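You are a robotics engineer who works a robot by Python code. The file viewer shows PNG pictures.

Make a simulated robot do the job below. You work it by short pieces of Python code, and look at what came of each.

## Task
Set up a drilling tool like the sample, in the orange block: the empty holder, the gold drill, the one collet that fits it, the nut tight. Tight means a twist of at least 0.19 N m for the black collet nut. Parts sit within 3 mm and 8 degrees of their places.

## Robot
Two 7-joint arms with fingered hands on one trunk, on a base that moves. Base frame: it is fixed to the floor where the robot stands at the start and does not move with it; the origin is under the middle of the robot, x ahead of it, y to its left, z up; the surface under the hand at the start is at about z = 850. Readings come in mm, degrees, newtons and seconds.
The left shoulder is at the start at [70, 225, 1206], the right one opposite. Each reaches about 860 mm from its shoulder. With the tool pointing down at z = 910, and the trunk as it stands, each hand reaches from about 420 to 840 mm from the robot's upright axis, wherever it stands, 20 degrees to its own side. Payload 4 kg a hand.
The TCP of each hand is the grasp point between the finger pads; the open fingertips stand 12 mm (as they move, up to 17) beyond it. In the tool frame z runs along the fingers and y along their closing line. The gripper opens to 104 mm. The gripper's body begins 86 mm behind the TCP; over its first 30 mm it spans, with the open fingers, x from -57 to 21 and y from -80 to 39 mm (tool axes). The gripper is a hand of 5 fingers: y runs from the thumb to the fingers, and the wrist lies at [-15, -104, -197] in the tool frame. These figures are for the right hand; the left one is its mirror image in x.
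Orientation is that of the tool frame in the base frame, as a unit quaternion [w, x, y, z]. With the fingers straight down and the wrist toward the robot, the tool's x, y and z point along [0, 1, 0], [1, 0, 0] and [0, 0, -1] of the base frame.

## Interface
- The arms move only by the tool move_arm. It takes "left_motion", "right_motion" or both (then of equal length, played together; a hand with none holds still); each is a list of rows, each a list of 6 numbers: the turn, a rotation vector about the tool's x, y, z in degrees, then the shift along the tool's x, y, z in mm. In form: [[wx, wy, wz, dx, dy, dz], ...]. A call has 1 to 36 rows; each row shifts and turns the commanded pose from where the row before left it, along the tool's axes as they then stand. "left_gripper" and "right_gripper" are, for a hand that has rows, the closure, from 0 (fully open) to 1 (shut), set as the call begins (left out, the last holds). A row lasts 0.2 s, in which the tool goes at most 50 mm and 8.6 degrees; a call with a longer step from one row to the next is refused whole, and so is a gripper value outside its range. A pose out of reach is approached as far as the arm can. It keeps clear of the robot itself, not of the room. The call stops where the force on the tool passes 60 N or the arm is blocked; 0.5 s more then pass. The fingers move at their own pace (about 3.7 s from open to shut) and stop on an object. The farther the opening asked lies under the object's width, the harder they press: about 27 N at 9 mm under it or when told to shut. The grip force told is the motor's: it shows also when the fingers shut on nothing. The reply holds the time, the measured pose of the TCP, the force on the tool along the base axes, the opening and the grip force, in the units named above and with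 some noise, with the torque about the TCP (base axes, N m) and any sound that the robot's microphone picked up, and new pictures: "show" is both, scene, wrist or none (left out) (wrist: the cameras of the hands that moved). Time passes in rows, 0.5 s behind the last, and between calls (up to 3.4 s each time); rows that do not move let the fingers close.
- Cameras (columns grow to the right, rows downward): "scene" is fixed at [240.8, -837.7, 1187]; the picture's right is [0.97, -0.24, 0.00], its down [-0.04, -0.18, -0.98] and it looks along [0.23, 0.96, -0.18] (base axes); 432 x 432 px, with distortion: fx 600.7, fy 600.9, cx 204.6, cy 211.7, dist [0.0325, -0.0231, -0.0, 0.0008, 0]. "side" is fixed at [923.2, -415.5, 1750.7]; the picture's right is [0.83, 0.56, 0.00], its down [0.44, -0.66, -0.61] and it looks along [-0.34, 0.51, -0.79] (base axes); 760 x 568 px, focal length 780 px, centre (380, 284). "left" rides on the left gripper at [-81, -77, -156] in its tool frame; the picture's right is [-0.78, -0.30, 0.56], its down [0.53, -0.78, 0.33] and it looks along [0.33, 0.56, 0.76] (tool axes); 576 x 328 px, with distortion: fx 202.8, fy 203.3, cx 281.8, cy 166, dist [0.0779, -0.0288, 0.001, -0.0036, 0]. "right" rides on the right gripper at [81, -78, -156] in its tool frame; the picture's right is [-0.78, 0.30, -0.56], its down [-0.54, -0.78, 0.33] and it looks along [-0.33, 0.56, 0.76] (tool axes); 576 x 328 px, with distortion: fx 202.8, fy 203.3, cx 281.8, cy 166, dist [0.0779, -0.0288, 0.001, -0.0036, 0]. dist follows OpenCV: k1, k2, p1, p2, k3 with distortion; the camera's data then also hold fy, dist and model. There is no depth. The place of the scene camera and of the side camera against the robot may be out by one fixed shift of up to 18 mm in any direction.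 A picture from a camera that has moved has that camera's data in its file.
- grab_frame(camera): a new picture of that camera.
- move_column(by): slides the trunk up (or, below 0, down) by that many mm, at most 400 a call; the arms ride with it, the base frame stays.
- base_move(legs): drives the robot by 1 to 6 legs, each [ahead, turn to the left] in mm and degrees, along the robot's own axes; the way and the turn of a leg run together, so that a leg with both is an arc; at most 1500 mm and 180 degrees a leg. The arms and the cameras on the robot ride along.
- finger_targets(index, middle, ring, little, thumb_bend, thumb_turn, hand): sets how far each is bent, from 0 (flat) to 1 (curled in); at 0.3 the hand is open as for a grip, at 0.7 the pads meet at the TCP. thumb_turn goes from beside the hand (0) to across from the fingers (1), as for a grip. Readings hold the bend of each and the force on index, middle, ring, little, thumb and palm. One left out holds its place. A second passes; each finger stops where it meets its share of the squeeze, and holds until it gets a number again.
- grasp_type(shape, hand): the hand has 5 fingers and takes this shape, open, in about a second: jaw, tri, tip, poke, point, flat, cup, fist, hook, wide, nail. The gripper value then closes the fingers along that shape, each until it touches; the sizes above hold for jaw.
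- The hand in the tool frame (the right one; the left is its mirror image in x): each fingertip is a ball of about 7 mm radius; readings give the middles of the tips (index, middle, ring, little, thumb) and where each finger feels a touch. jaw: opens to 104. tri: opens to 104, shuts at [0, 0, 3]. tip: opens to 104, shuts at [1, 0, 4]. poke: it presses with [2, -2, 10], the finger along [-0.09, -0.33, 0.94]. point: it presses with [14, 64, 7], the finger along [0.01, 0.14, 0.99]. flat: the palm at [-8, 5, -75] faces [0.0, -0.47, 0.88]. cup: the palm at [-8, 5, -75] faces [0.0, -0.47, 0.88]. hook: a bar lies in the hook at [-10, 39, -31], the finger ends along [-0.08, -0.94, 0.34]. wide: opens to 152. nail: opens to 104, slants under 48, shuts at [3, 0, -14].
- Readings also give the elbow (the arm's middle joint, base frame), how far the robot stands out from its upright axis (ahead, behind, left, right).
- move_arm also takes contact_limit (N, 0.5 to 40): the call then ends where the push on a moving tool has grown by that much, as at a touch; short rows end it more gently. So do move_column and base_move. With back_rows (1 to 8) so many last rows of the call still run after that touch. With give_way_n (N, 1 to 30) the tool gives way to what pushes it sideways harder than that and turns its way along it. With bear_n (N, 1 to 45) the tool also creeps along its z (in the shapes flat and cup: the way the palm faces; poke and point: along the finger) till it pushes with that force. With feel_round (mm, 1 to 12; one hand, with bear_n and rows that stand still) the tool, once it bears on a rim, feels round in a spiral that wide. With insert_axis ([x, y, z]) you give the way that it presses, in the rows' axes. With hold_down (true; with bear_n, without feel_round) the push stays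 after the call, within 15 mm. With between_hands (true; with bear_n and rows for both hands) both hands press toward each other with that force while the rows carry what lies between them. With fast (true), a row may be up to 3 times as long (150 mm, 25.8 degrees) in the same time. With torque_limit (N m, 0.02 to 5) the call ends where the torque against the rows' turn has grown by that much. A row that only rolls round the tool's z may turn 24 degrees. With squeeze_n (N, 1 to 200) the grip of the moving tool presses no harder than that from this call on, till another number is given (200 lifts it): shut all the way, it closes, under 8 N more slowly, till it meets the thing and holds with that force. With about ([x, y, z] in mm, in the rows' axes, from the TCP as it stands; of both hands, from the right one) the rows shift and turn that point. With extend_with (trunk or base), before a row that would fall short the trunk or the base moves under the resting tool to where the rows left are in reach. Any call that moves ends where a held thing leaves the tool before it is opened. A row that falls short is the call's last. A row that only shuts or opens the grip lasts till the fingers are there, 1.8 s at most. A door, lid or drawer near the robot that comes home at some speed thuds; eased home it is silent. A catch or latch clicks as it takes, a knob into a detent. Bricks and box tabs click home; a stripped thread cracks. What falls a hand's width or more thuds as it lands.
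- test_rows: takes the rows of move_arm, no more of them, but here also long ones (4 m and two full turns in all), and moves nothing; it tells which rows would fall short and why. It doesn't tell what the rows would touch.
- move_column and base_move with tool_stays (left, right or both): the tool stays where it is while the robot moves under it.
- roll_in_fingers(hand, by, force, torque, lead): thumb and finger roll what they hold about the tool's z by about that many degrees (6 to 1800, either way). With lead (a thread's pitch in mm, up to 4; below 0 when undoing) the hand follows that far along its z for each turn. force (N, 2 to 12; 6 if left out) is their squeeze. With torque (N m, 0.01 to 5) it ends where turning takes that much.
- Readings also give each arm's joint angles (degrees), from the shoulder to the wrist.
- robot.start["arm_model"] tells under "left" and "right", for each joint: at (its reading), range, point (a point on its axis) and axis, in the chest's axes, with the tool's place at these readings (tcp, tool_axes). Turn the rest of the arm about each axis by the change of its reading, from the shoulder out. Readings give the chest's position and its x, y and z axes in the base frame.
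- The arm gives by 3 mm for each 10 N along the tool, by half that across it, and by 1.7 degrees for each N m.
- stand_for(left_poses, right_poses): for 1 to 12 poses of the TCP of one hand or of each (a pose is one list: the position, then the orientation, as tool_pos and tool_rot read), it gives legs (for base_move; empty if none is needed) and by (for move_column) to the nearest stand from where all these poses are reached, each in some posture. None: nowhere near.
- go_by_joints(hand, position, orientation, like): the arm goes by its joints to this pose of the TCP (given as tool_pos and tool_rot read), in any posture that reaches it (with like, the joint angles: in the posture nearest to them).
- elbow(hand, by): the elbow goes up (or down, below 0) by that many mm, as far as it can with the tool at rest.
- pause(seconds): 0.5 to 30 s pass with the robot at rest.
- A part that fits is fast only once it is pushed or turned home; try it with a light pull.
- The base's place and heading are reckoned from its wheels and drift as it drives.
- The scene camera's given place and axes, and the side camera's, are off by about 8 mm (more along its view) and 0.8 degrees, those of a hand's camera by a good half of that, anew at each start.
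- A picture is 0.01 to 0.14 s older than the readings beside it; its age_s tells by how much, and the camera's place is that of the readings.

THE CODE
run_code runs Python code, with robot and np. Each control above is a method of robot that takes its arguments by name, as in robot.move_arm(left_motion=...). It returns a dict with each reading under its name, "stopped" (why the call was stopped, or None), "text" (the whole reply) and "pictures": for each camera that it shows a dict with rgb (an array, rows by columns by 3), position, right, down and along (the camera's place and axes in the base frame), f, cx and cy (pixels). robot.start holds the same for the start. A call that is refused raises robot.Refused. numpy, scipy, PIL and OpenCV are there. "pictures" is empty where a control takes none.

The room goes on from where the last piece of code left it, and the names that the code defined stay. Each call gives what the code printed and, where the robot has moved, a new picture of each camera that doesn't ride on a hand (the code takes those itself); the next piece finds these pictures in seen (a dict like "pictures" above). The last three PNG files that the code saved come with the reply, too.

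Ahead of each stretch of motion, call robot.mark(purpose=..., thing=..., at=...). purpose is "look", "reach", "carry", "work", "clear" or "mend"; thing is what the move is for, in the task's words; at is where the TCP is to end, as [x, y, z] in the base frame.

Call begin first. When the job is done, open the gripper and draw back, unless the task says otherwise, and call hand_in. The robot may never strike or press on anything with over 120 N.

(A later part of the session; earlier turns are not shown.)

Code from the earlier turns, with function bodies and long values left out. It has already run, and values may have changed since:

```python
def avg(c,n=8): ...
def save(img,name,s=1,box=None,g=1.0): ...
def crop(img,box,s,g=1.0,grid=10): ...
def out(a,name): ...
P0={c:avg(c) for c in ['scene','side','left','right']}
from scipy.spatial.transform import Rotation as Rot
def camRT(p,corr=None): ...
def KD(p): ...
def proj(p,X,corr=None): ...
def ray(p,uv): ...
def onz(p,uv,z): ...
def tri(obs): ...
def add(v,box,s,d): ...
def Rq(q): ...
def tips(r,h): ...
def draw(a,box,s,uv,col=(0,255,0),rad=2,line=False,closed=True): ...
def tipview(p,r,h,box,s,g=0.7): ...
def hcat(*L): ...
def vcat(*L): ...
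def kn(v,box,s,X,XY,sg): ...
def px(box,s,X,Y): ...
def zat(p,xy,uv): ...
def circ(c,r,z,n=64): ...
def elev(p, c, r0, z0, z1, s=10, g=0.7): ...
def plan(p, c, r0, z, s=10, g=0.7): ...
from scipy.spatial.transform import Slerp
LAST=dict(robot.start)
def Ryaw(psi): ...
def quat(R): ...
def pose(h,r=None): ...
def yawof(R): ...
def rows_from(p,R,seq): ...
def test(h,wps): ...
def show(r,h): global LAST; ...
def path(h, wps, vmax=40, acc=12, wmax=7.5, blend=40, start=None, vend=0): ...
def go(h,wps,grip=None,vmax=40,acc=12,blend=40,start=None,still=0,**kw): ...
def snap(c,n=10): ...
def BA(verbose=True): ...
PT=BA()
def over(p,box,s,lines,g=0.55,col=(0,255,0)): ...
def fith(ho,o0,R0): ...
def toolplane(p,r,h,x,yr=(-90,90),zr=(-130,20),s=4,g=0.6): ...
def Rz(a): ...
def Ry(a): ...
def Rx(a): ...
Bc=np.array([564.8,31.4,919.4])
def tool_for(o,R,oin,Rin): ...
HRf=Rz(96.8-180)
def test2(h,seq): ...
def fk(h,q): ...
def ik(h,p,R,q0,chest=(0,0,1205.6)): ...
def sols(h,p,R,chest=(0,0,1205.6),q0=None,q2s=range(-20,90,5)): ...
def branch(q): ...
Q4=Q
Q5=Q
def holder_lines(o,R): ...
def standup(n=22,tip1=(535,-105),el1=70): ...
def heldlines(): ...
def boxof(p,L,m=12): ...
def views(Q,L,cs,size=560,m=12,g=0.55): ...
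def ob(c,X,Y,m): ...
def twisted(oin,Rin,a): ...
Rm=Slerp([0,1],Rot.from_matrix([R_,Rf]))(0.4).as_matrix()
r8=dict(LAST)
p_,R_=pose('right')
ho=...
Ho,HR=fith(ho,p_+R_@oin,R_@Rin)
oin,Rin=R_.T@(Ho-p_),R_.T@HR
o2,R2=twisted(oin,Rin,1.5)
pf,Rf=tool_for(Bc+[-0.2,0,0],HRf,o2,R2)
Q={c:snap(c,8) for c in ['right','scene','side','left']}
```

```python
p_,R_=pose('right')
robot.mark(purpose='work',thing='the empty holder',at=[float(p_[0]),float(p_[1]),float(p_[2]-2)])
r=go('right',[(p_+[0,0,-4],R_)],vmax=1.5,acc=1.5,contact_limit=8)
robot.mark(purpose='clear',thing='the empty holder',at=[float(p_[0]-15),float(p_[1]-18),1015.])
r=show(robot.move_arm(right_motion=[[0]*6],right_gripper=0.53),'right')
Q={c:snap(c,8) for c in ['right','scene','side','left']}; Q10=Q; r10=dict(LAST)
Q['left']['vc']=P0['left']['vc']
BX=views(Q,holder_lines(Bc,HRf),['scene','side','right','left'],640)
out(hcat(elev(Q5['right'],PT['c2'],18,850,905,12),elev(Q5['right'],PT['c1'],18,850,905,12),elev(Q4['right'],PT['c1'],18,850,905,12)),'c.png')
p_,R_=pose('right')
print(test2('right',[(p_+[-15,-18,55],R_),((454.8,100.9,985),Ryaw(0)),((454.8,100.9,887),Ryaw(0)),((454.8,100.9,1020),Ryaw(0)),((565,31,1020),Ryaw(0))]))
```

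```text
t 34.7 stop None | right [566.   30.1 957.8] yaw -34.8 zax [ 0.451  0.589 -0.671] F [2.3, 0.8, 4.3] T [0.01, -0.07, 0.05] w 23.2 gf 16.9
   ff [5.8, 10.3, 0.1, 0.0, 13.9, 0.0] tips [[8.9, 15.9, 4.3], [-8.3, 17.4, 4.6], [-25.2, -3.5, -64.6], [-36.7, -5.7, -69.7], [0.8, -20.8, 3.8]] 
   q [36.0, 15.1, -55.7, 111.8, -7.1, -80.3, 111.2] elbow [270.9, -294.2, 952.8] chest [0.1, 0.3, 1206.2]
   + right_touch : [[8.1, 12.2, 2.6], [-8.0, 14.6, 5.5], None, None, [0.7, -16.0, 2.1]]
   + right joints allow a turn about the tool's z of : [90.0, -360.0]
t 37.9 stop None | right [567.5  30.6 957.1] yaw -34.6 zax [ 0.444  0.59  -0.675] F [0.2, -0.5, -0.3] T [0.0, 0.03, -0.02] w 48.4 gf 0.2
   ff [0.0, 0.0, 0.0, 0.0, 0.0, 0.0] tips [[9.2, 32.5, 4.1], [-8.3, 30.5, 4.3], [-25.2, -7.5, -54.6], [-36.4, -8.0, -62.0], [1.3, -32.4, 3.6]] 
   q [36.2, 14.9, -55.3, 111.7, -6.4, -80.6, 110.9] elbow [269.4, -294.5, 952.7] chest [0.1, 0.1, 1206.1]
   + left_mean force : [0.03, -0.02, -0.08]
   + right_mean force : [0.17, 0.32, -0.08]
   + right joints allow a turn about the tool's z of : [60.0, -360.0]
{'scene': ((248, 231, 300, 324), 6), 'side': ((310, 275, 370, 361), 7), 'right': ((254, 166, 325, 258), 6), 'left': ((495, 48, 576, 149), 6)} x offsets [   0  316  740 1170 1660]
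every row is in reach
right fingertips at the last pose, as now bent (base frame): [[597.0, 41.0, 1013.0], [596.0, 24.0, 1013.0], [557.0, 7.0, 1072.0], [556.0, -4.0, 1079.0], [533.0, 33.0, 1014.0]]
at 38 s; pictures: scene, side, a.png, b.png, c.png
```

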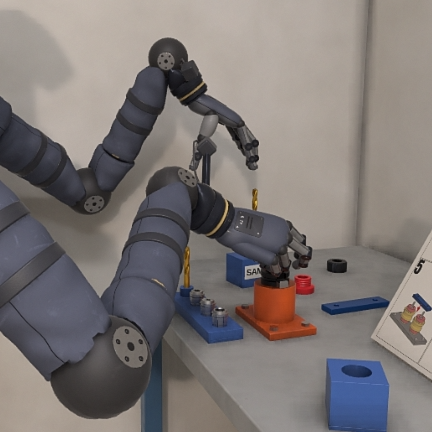

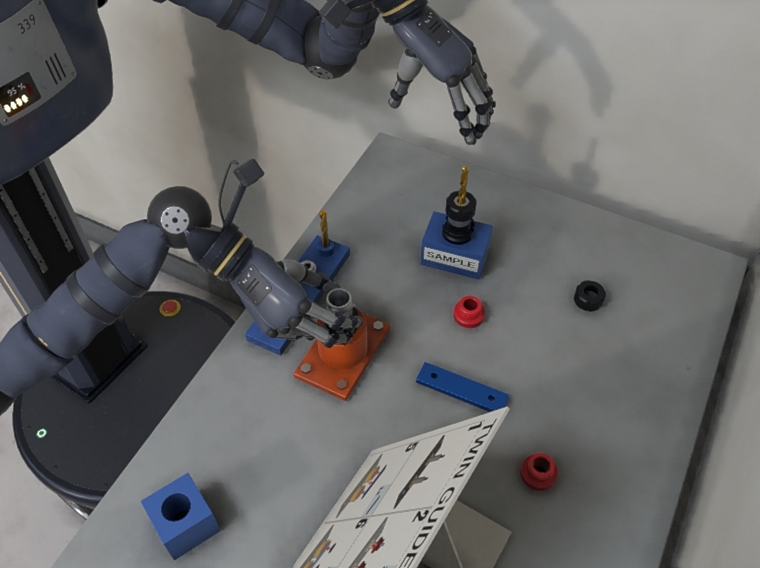

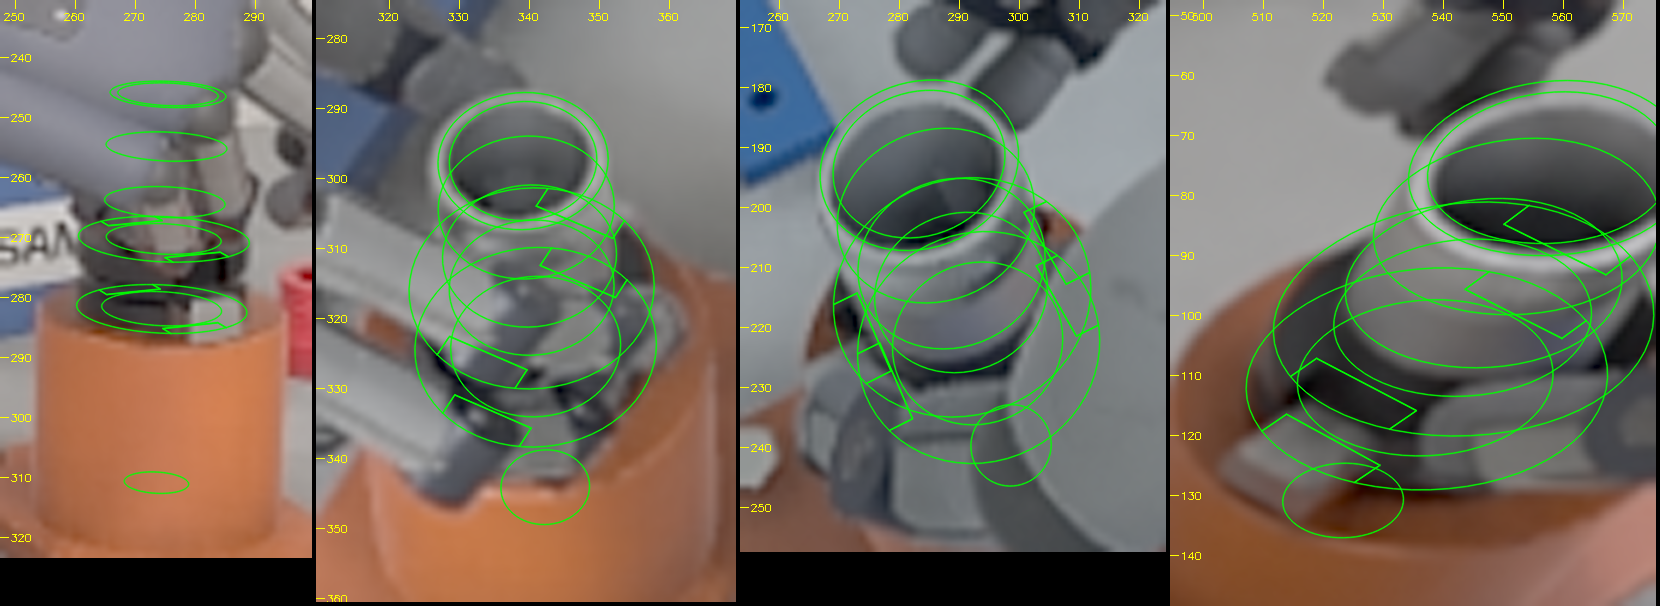

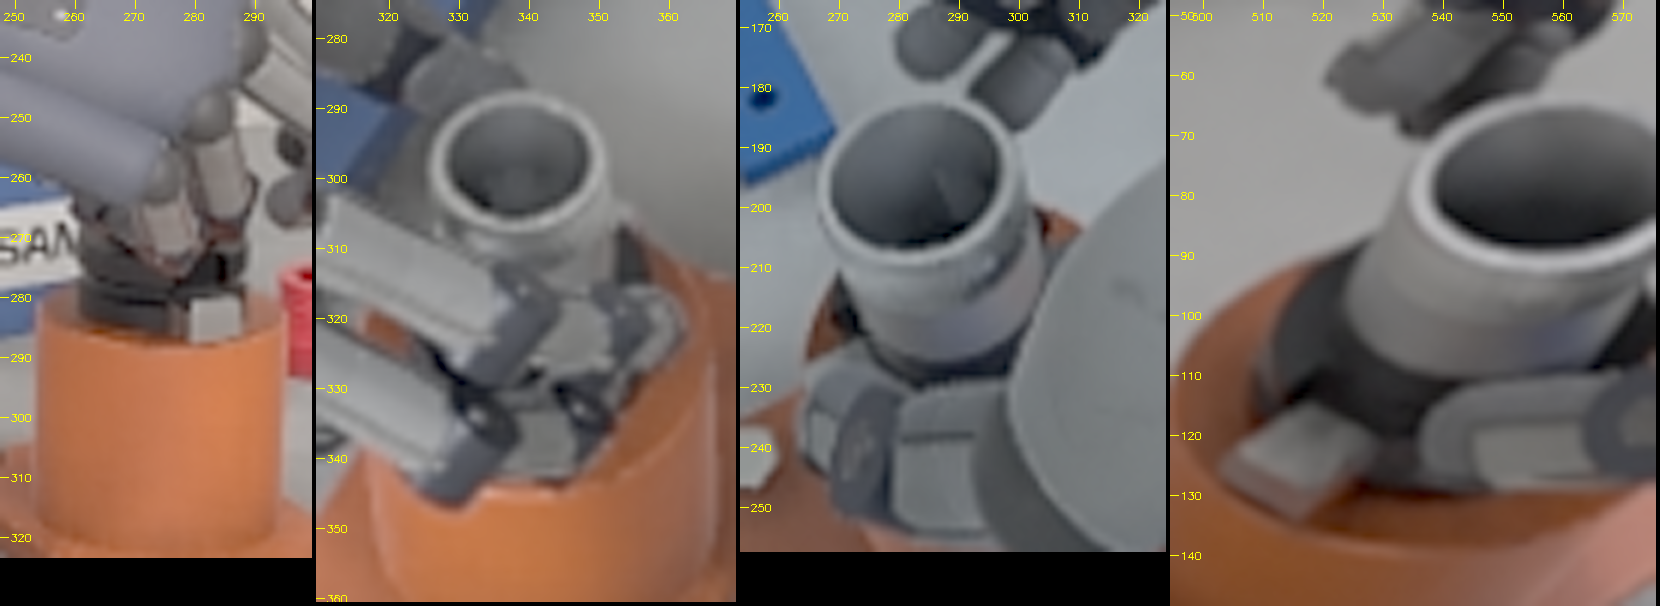

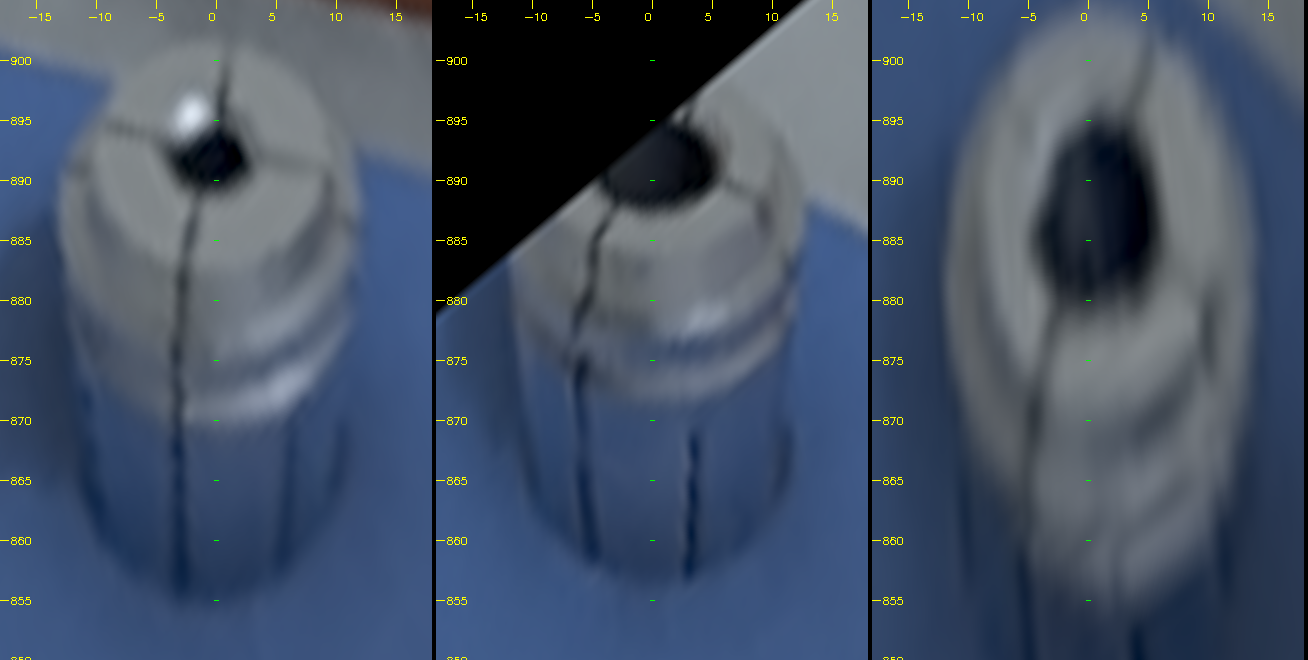

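```python
p_,R_=pose('right')
robot.mark(purpose='reach',thing='the collet that fits the drill',at=[454.8,100.7,888.])
Rm=Slerp([0,1],Rot.from_matrix([R_,Ryaw(5)]))
r=go('right',[(p_+[-15,-16,50],Rm(0.1).as_matrix()),((462,92,985),Rm(0.9).as_matrix()),((454.8,100.7,920),Ryaw(5))],grip=0.55,vmax=30,acc=9,blend=30)
Q={c:snap(c,10) for c in ['right','scene','side']}; Q11=Q; r11=dict(LAST)
def ptsview(p,r,h,box,s):
    a=tipview(p,r,h,box,s)
    draw(a,box,s,proj(p,np.array([PT[k] for k in PT if (PT[k]-p['position'])@p['along']>0.5*np.linalg.norm(PT[k]-p['position'])])))
    return a
out(ptsview(Q['right'],r,'right',(100,0,420,290),4),'a.png')
out(hcat(elev(Q['scene'],Bc,36,905,990,8),plan(Q['side'],Bc,24,977.3,12),plan(Q['right'],PT['c1'],18,892,14)),'b.png')
```

```text
t 41.1 stop None | right [456.1 101.2 917.3] yaw 4.8 zax [ 0.006 -0.003 -1.   ] F [0.3, 0.4, 0.8] T [0.01, -0.04, 0.02] w 47.0 gf 0.0
   ff [0.1, 0.1, 0.0, 0.0, 0.0, 0.1] tips [[8.7, 31.4, 4.5], [-8.3, 30.5, 4.3], [-25.2, -7.5, -54.6], [-36.4, -8.0, -62.0], [0.3, -30.9, 2.6]] 
   q [61.6, 3.7, -80.7, 104.5, 25.7, -100.8, 82.3] elbow [360.8, -228.2, 1052.3] chest [-0.0, 0.2, 1206.1]
   + right joints allow a turn about the tool's z of : [90.0, -200.0]
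at 41 s; pictures: scene, side, a.png, b.png
```

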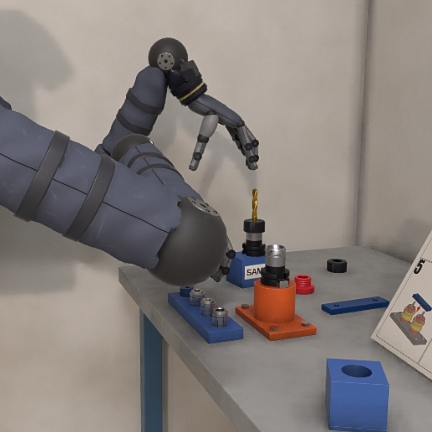

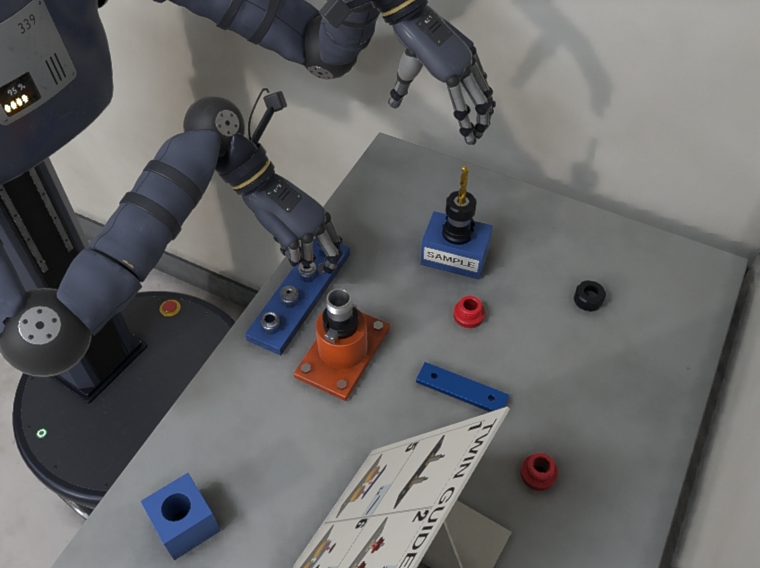

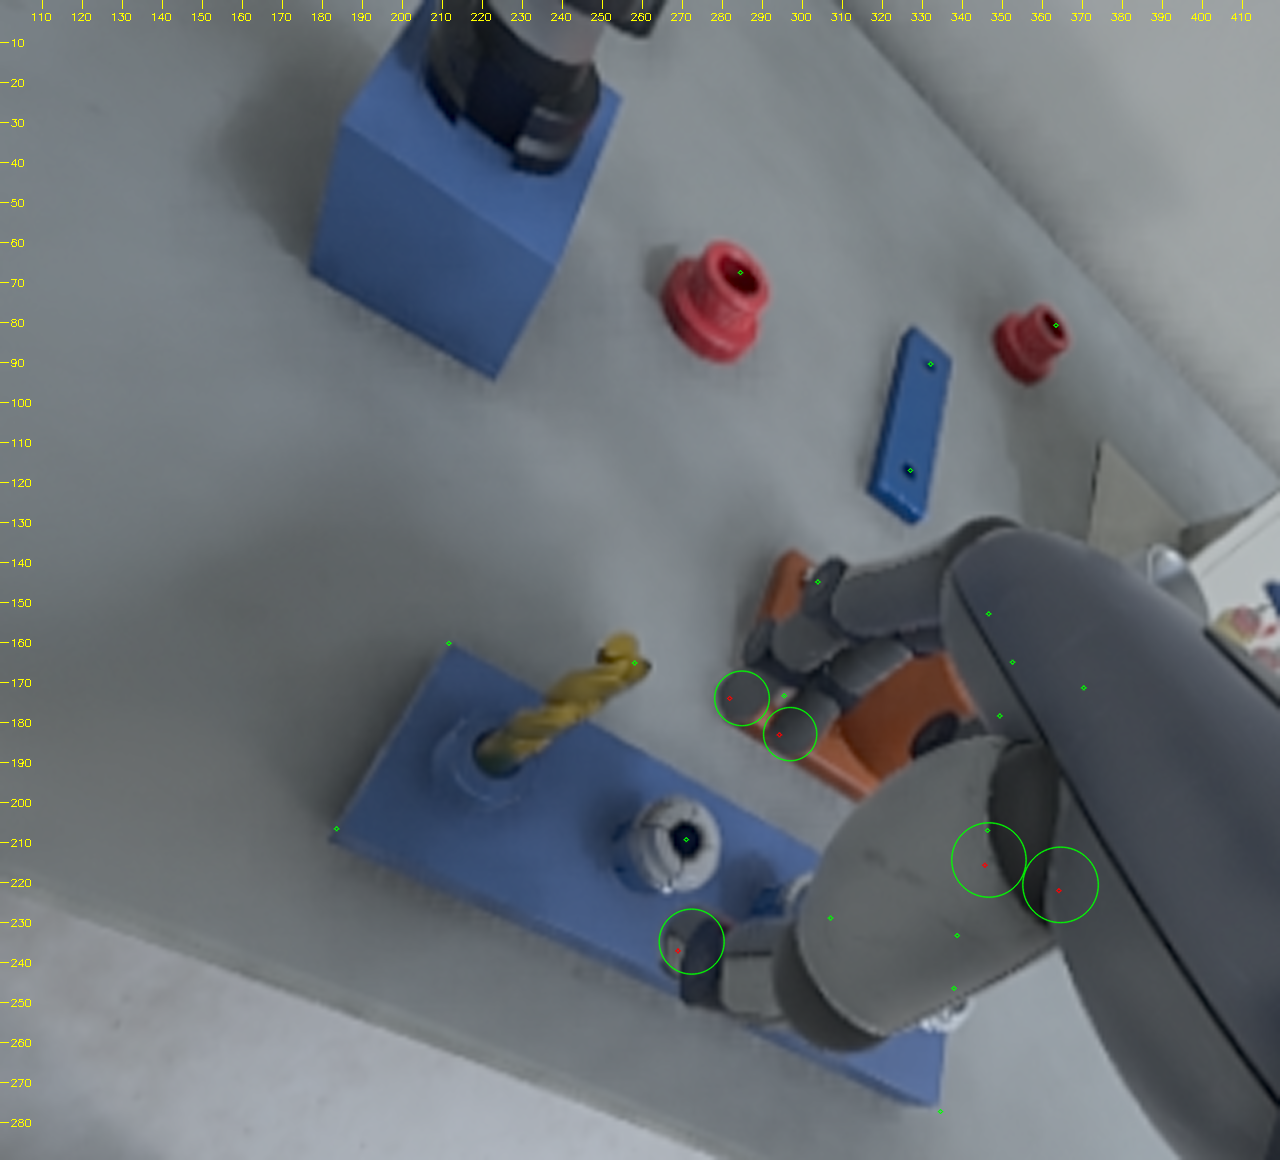

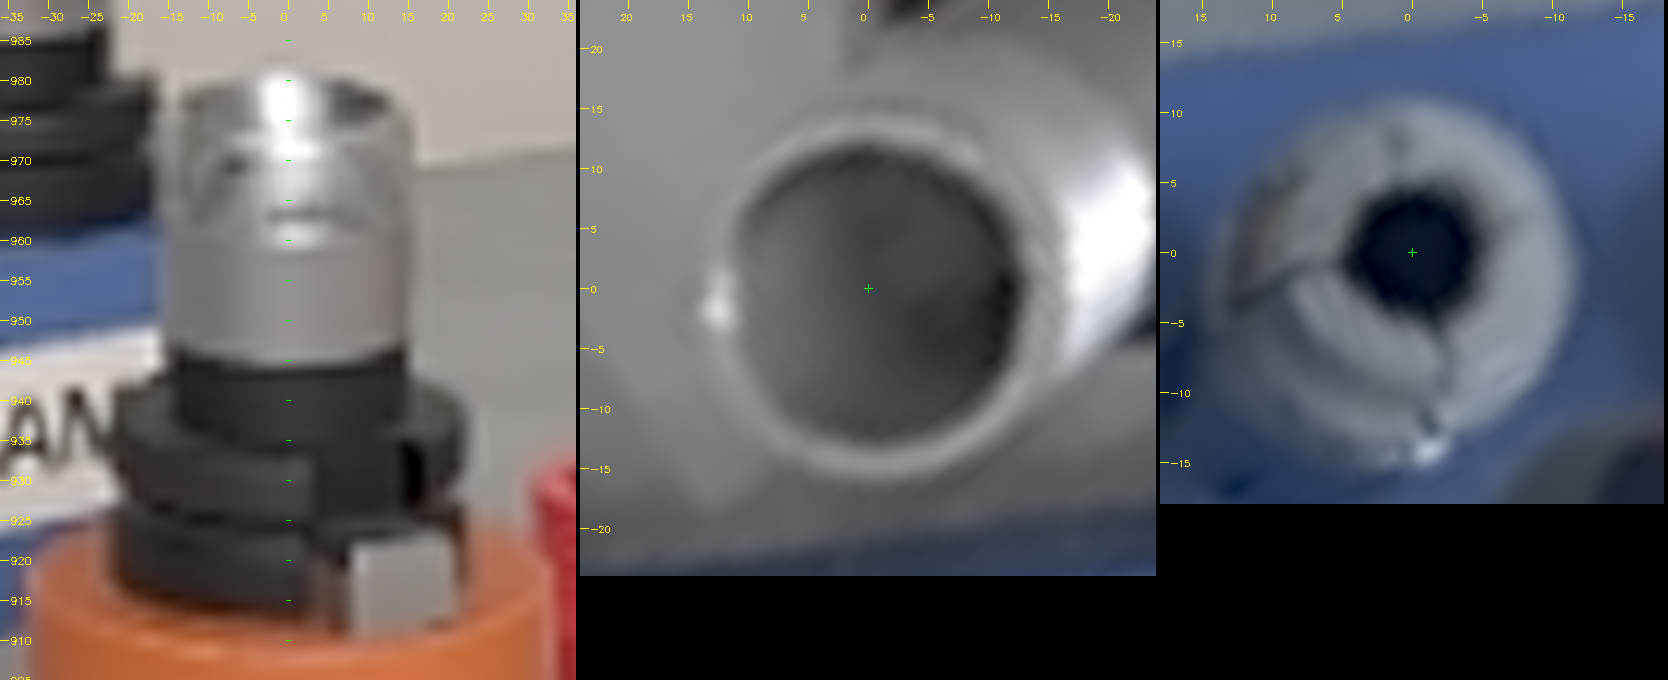

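```python
Hc=np.array([564.4,31.0,977.3])
r=go('right',[((454.7,100.6,888),Ryaw(5))],grip=0.64,vmax=10,acc=5)
r=show(robot.move_arm(right_motion=[[0]*6]*2,right_gripper=1.0,squeeze_n=8),'right')
Q={c:snap(c,10) for c in ['right','scene']}; Q12=Q; r12=dict(LAST)
def collet_lines(o,R=np.eye(3)):
    return [o+circ((0,0),r_,z)@R.T for r_,z in [(4.7,0),(10,0),(12.5,-4.3),(12.5,-9.6),(9.2,-34)]]
BX=views(Q,collet_lines(np.array([454.6,100.6,892])),['scene','right'],640,m=20)
```

```text
t 42.6 stop None | right [452.5 101.4 886.3] yaw 4.9 zax [-0.003  0.003 -1.   ] F [-0.3, 0.1, 0.7] T [-0.01, -0.02, 0.0] w 35.9 gf 0.0
   ff [0.0, 0.0, 0.0, 0.0, 0.0, 0.1] tips [[9.5, 26.1, 4.3], [-8.0, 26.0, 4.2], [-25.2, -7.5, -54.6], [-36.9, -6.8, -61.5], [0.9, -26.9, 2.8]] 
   q [58.8, 4.3, -82.8, 103.1, 23.1, -97.8, 83.0] elbow [356.9, -231.9, 1037.3] chest [-0.0, 0.2, 1206.0]
   + right joints allow a turn about the tool's z of : [90.0, -200.0]
t 44.3 stop None | right [453.  101.3 886.3] yaw 4.9 zax [-0.003  0.003 -1.   ] F [-0.2, 0.2, -0.2] T [-0.01, 0.02, 0.01] w 16.5 gf 7.6
   ff [3.9, 4.3, 0.1, 0.1, 7.4, 0.1] tips [[9.9, 12.3, 3.6], [-8.2, 16.7, 3.6], [-24.9, -7.2, -61.7], [-36.4, -8.6, -67.6], [0.1, -16.5, 3.0]] 
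   q [58.8, 4.4, -82.8, 103.1, 23.1, -97.7, 83.0] elbow [356.9, -231.9, 1037.3] chest [0.1, 0.2, 1206.0]
   + left_mean force : [-0.01, -0.06, -0.04]
   + right_mean force : [0.07, 0.15, 0.12]
   + right_touch : [[6.4, 10.4, 4.3], [-7.4, 11.5, 4.1], None, None, [-0.6, -11.2, 2.0]]
   + right joints allow a turn about the tool's z of : [90.0, -200.0]
{'scene': ((169, 268, 224, 331), 10), 'right': ((243, 170, 317, 236), 8)} x offsets [   0  554 1150]
at 44 s; pictures: scene, side, a.png, b.png
```

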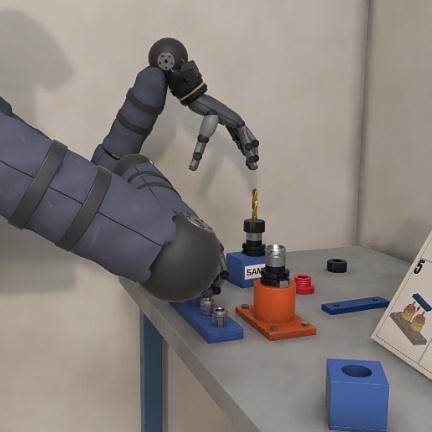

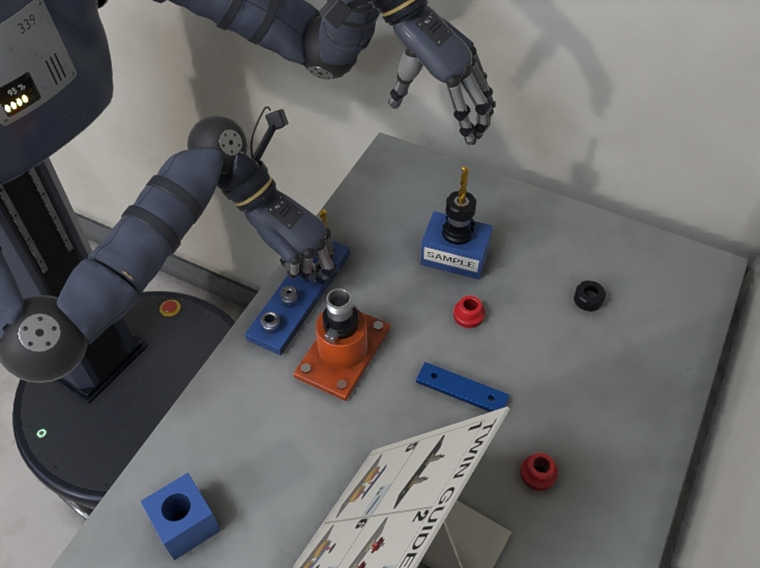

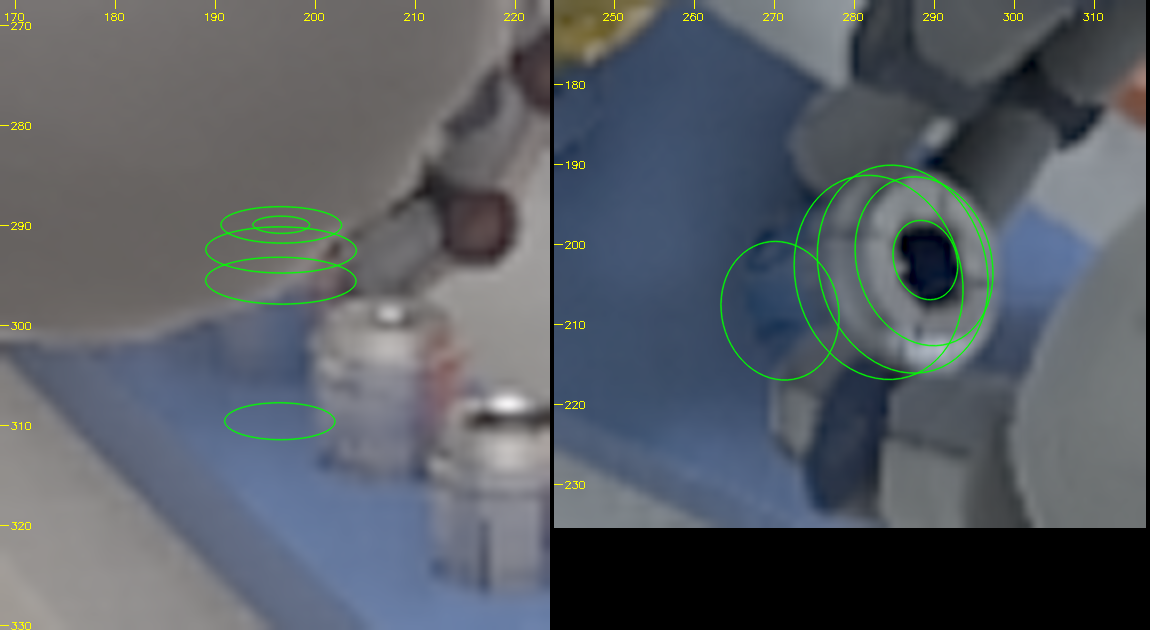

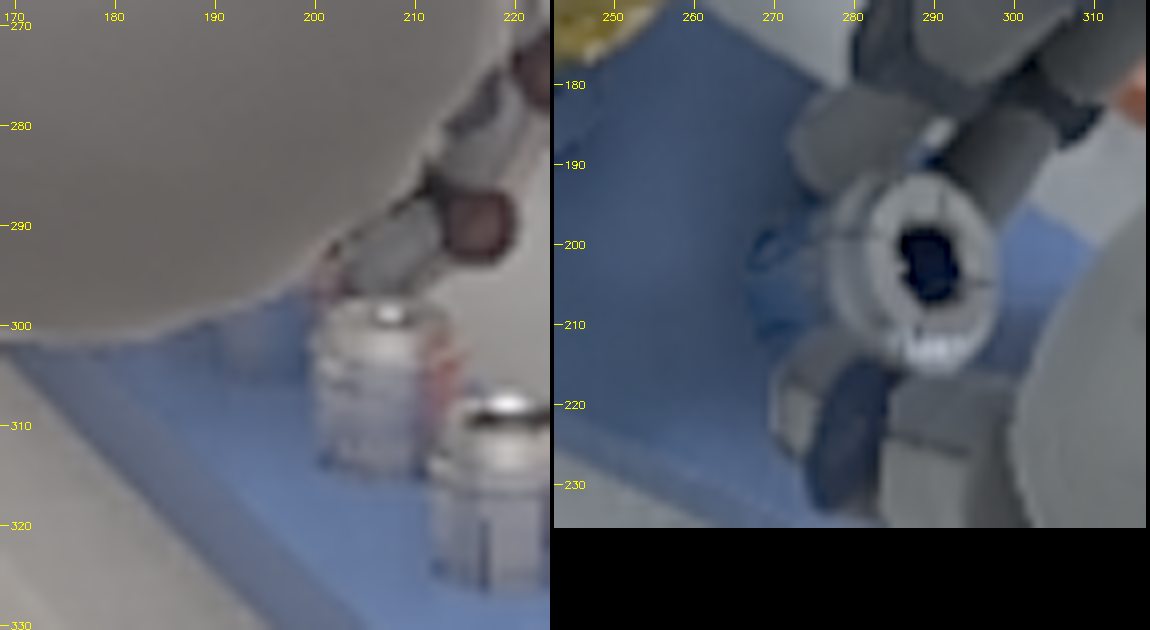

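```python
robot.mark(purpose='mend',thing='the collet that fits the drill',at=[453.7,98.6,888.])
r=show(robot.move_arm(right_motion=[[0]*6,[0,0,0,-1.4,0.3,-0.8],[0,0,0,-1.4,0.3,-0.8]],right_gripper=0.75),'right')
r=show(robot.move_arm(right_motion=[[0]*6]*2,right_gripper=0.86,squeeze_n=8),'right')
Q={c:snap(c,10) for c in ['right','scene']}; Q12=Q; r12=dict(LAST)
def centre3(r,h):
    T=np.array(r[h+'_fingertips'])[[0,1,4],:2]; A=2*(T[:2]-T[2]); b=(T[:2]**2).sum(1)-(T[2]**2).sum(); c=np.linalg.solve(A,b); return c.round(1),np.linalg.norm(T[0]-c).round(1)
print(centre3(r,'right'),r['right_bend'])
BX=views(Q,collet_lines(np.array([454.6,100.6,892])),['scene','right'],640,m=20)
```

```text
t 45.8 stop None | right [452.4  98.5 889.2] yaw 5.0 zax [-0.003  0.003 -1.   ] F [-0.8, 0.5, -1.3] T [0.03, -0.02, 0.02] w 25.2 gf 0.0
   ff [0.0, 0.0, 0.0, 0.0, 0.1, 0.0] tips [[8.9, 19.2, 4.0], [-7.9, 19.9, 3.6], [-25.2, -7.1, -56.0], [-36.4, -7.6, -63.2], [0.1, -21.4, 3.0]] 
   q [58.9, 4.8, -82.5, 103.5, 23.2, -97.9, 82.8] elbow [353.5, -233.4, 1039.1] chest [-0.0, 0.0, 1206.0]
   + right joints allow a turn about the tool's z of : [100.0, -200.0]
t 47.1 stop None | right [452.6  98.7 889.4] yaw 4.8 zax [-0.004  0.004 -1.   ] F [-0.6, -0.2, 0.5] T [0.04, 0.0, -0.01] w 18.2 gf 8.3
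   ff [4.2, 2.8, 0.0, 0.0, 6.6, 0.0] tips [[8.5, 16.5, 4.2], [-8.6, 13.5, 3.5], [-24.0, -7.2, -60.1], [-36.5, -7.1, -67.0], [-0.4, -17.4, 2.8]] 
   q [58.9, 4.7, -82.5, 103.5, 23.3, -97.9, 82.8] elbow [356.8, -233.6, 1038.4] chest [0.1, 0.2, 1206.0]
   + left_mean force : [0.12, 0.29, 0.03]
   + right_mean force : [-0.01, 0.01, 0.21]
   + right_touch : [[7.0, 11.8, 3.5], [-5.6, 11.2, 3.0], None, None, [1.0, -10.1, 1.8]]
   + right joints allow a turn about the tool's z of : [100.0, -200.0]
(array([ 2.6, -0.1]), np.float64(17.6)) [0.63, 0.65, 0.99, 1.0, 0.63, 1.0]
{'scene': ((169, 268, 224, 331), 10), 'right': ((240, 169, 314, 235), 8)} x offsets [   0  554 1150]
at 47 s; pictures: scene, side, a.png, b.png
```

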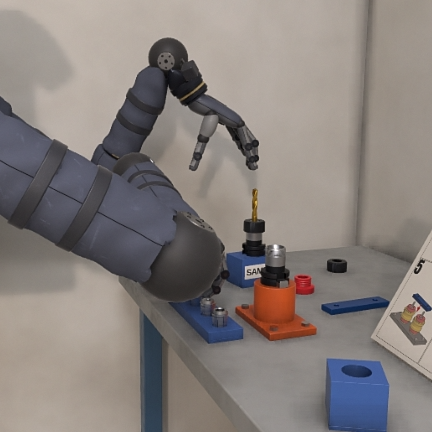

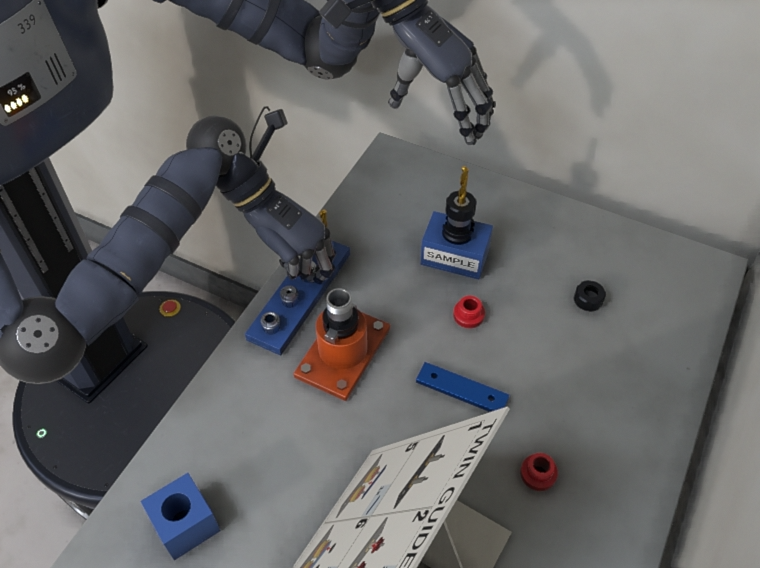

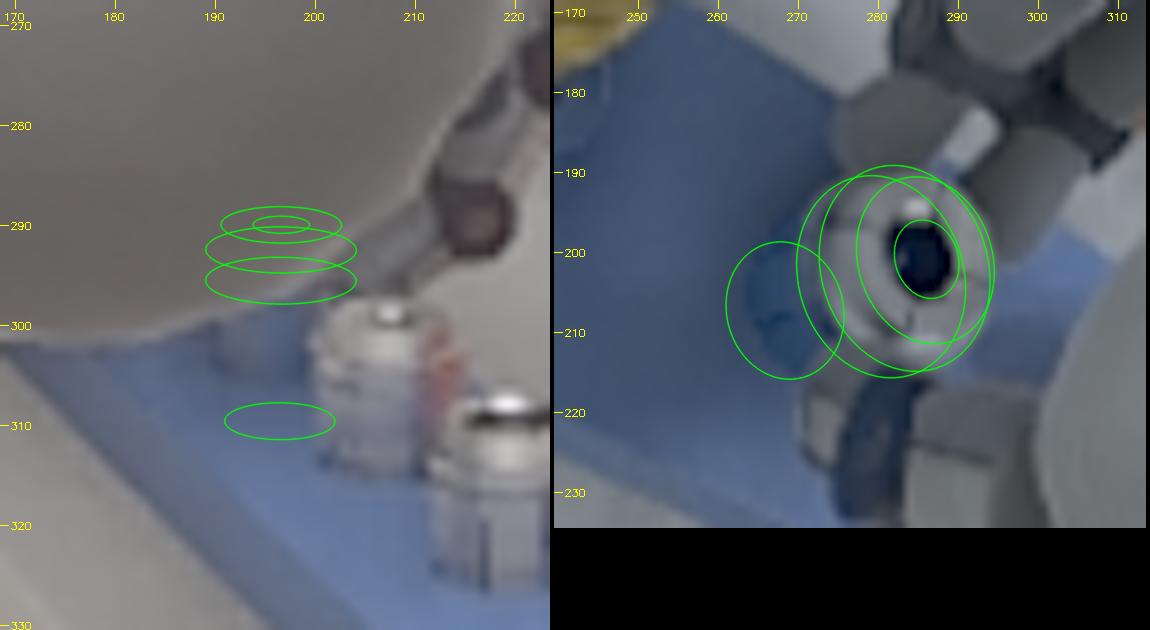

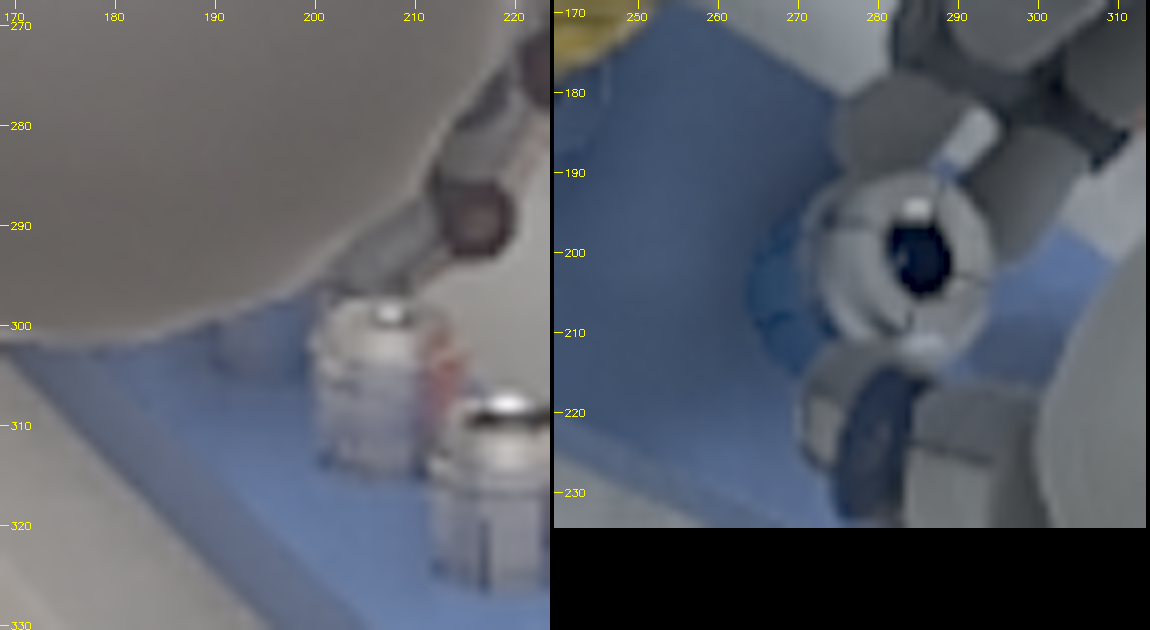

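```python
p_,R_=pose('right')
robot.mark(purpose='carry',thing='the collet that fits the drill',at=[564.4,29.,986.])
r=go('right',[(p_+[0,0,14],R_)],vmax=5,acc=3)
c,rad=centre3(r,'right'); print(c,rad)
if abs(c[0])<3.4 and r['right_finger forces'][4]>4 and not r['stopped']:
    p_,R_=pose('right')
    r=go('right',[((p_[0]+25,p_[1]-15,1028),Ryaw(5)),((564.4,29,1020),Ryaw(5))],vmax=26,acc=7,blend=45)
    print(centre3(r,'right'))
Q={c:snap(c,10) for c in ['right','scene','side','left']}; Q13=Q; r13=dict(LAST); Q['left']['vc']=P0['left']['vc']
p_,R_=pose('right'); cin=np.array([2.2,0.5,-2.8])
BX=views(Q,collet_lines(p_+R_@cin)+[circ(Hc,12.5,Hc[2]),circ(Hc,15,Hc[2])],['scene','side','right','left'],560,m=14)
```

```text
t 48.2 stop None | right [453.3  98.6 902.7] yaw 4.8 zax [-0.004  0.004 -1.   ] F [0.3, 0.1, -0.6] T [-0.02, 0.0, -0.03] w 18.2 gf 8.0
   ff [4.3, 2.7, 0.0, 0.0, 6.4, 0.1] tips [[9.4, 16.2, 4.1], [-9.8, 15.1, 4.3], [-24.9, -4.4, -65.3], [-36.6, -4.9, -71.0], [-0.4, -17.4, 2.8]] 
   q [59.8, 4.5, -81.2, 104.5, 24.4, -99.6, 82.3] elbow [359.0, -231.3, 1043.8] chest [0.1, 0.3, 1206.0]
   + right_touch : [[6.8, 11.8, 3.7], [-5.5, 11.3, 2.6], None, None, [0.7, -10.9, 2.6]]
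   + right joints allow a turn about the tool's z of : [90.0, -200.0]
[0.7 0.5] 17.9
t 51.1 stop None | right [ 566.8   29.7 1021. ] yaw 5.3 zax [ 0.    -0.003 -1.   ] F [0.6, 0.1, -1.2] T [-0.07, -0.03, -0.04] w 17.9 gf 7.6
   ff [4.6, 2.6, 0.0, 0.0, 6.7, 0.0] tips [[8.8, 16.7, 4.0], [-9.8, 15.1, 4.3], [-24.9, -4.0, -66.1], [-36.6, -4.9, -71.0], [-1.3, -15.9, 2.9]] 
   q [79.8, 14.6, -75.6, 96.6, 45.8, -91.2, 69.9] elbow [391.8, -289.0, 1156.2] chest [-0.1, 0.5, 1205.8]
   + right_touch : [[7.9, 12.1, 4.1], [-5.1, 10.4, 2.6], None, None, [1.0, -10.9, 2.4]]
   + right joints allow a turn about the tool's z of : [110.0, -150.0]
(array([0.8, 1.3]), np.float64(17.4))
{'scene': ((251, 201, 299, 262), 9), 'side': ((312, 254, 364, 321), 8), 'right': ((235, 173, 308, 238), 7), 'left': ((520, 10, 576, 104), 5)} x offsets [   0  436  856 1371 1655]
at 51 s; pictures: scene, side, a.png, b.png
```

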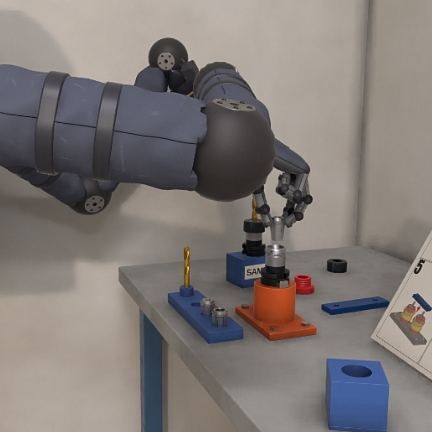

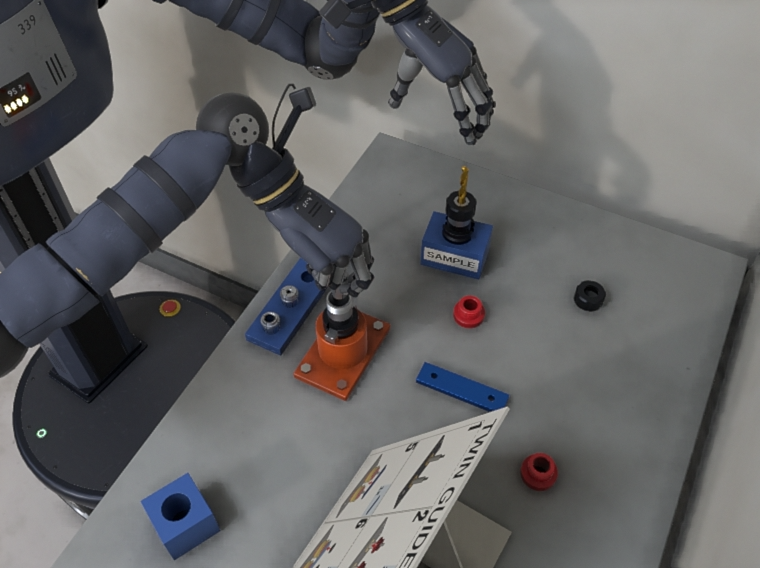

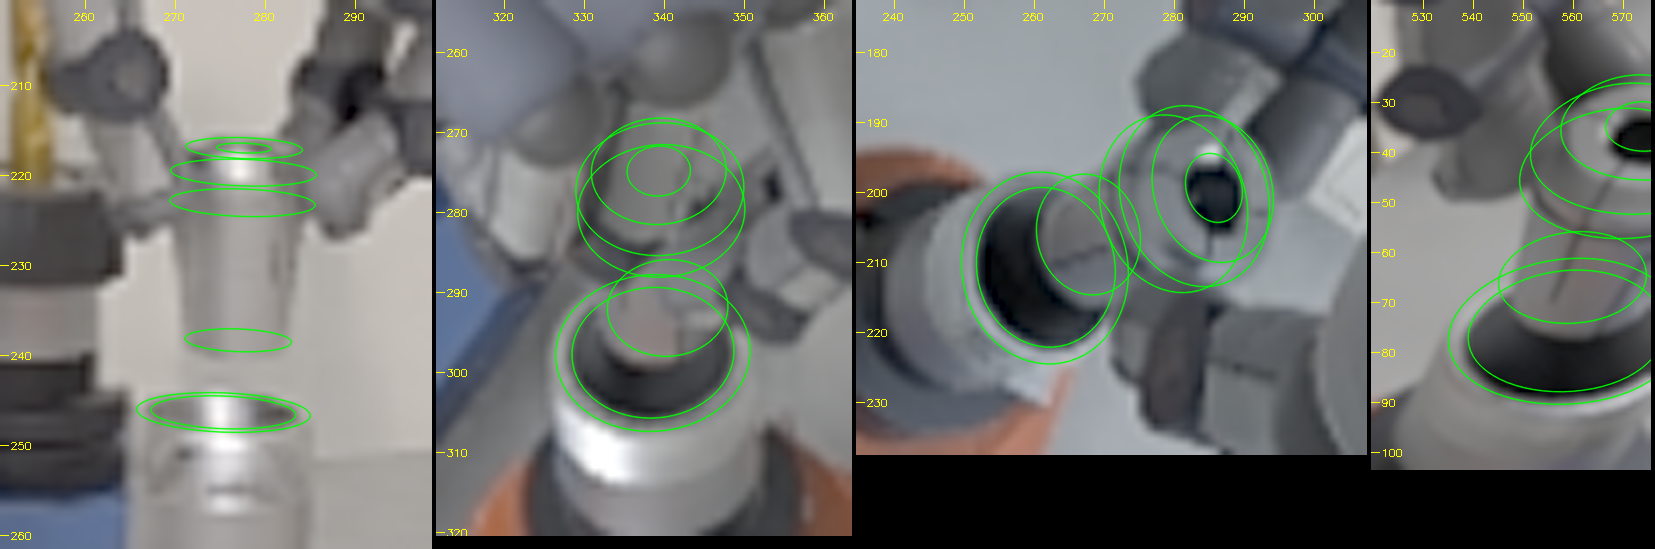

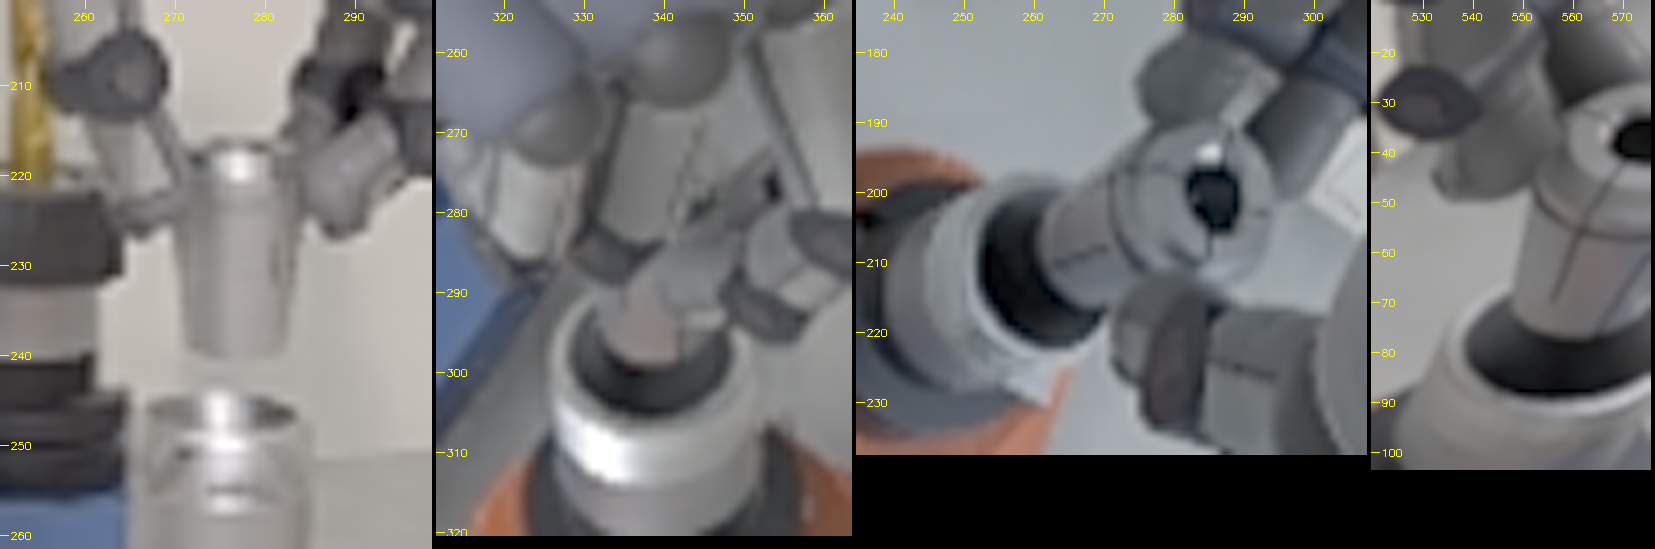

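```python
p_,R_=pose('right')
r=go('right',[(p_+[-1.8,-0.4,-10],R_),(p_+[-1.8,-0.4,-35],R_)],vmax=4,acc=2,blend=4,contact_limit=3)
Q={c:snap(c,8) for c in ['right','scene','side','left']}; Q14=Q; r14=dict(LAST); Q['left']['vc']=P0['left']['vc']
BX=views(Q,collet_lines(Hc+[0,0,9.6])[:4]+[circ(Hc,15,Hc[2])],['scene','side','right','left'],500,m=14)
```

```text
t 54.1 stop stopped in row 11 (right hand): the force on the tool changed by as much as was asked; the commanded pose now lies on the row's line, as far along as the tool got | right [564.3  29.2 987.8] yaw 5.3 zax [ 0.003 -0.003 -1.   ] F [-0.2, 0.1, 1.4] T [-0.01, -0.03, -0.02] w 17.8 gf 7.7
   ff [5.3, 4.4, 0.0, 0.0, 7.2, 0.0] tips [[7.6, 17.1, 4.6], [-8.6, 14.4, 3.1], [-24.9, -4.0, -66.1], [-36.6, -4.9, -71.0], [0.6, -15.2, 2.7]] 
   q [76.8, 15.1, -78.2, 96.9, 42.6, -88.5, 71.6] elbow [385.3, -293.9, 1136.2] chest [1.2, -0.2, 1207.2]
   + right_touch : [[6.9, 12.2, 3.6], [-6.1, 10.4, 5.5], None, None, [0.7, -10.8, 1.6]]
   + right joints allow a turn about the tool's z of : [110.0, -150.0]
   + stopped in row 11 (right hand) : the force on the tool changed by as much as was asked; the commanded pose now lies on the row's line, as far along as the tool got
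{'scene': ((251, 224, 298, 262), 10), 'side': ((312, 272, 364, 321), 9), 'right': ((250, 174, 305, 232), 8), 'left': ((520, 44, 576, 104), 8)} x offsets [   0  474  946 1390 1842]
at 54 s; pictures: scene, side, a.png, b.png
```

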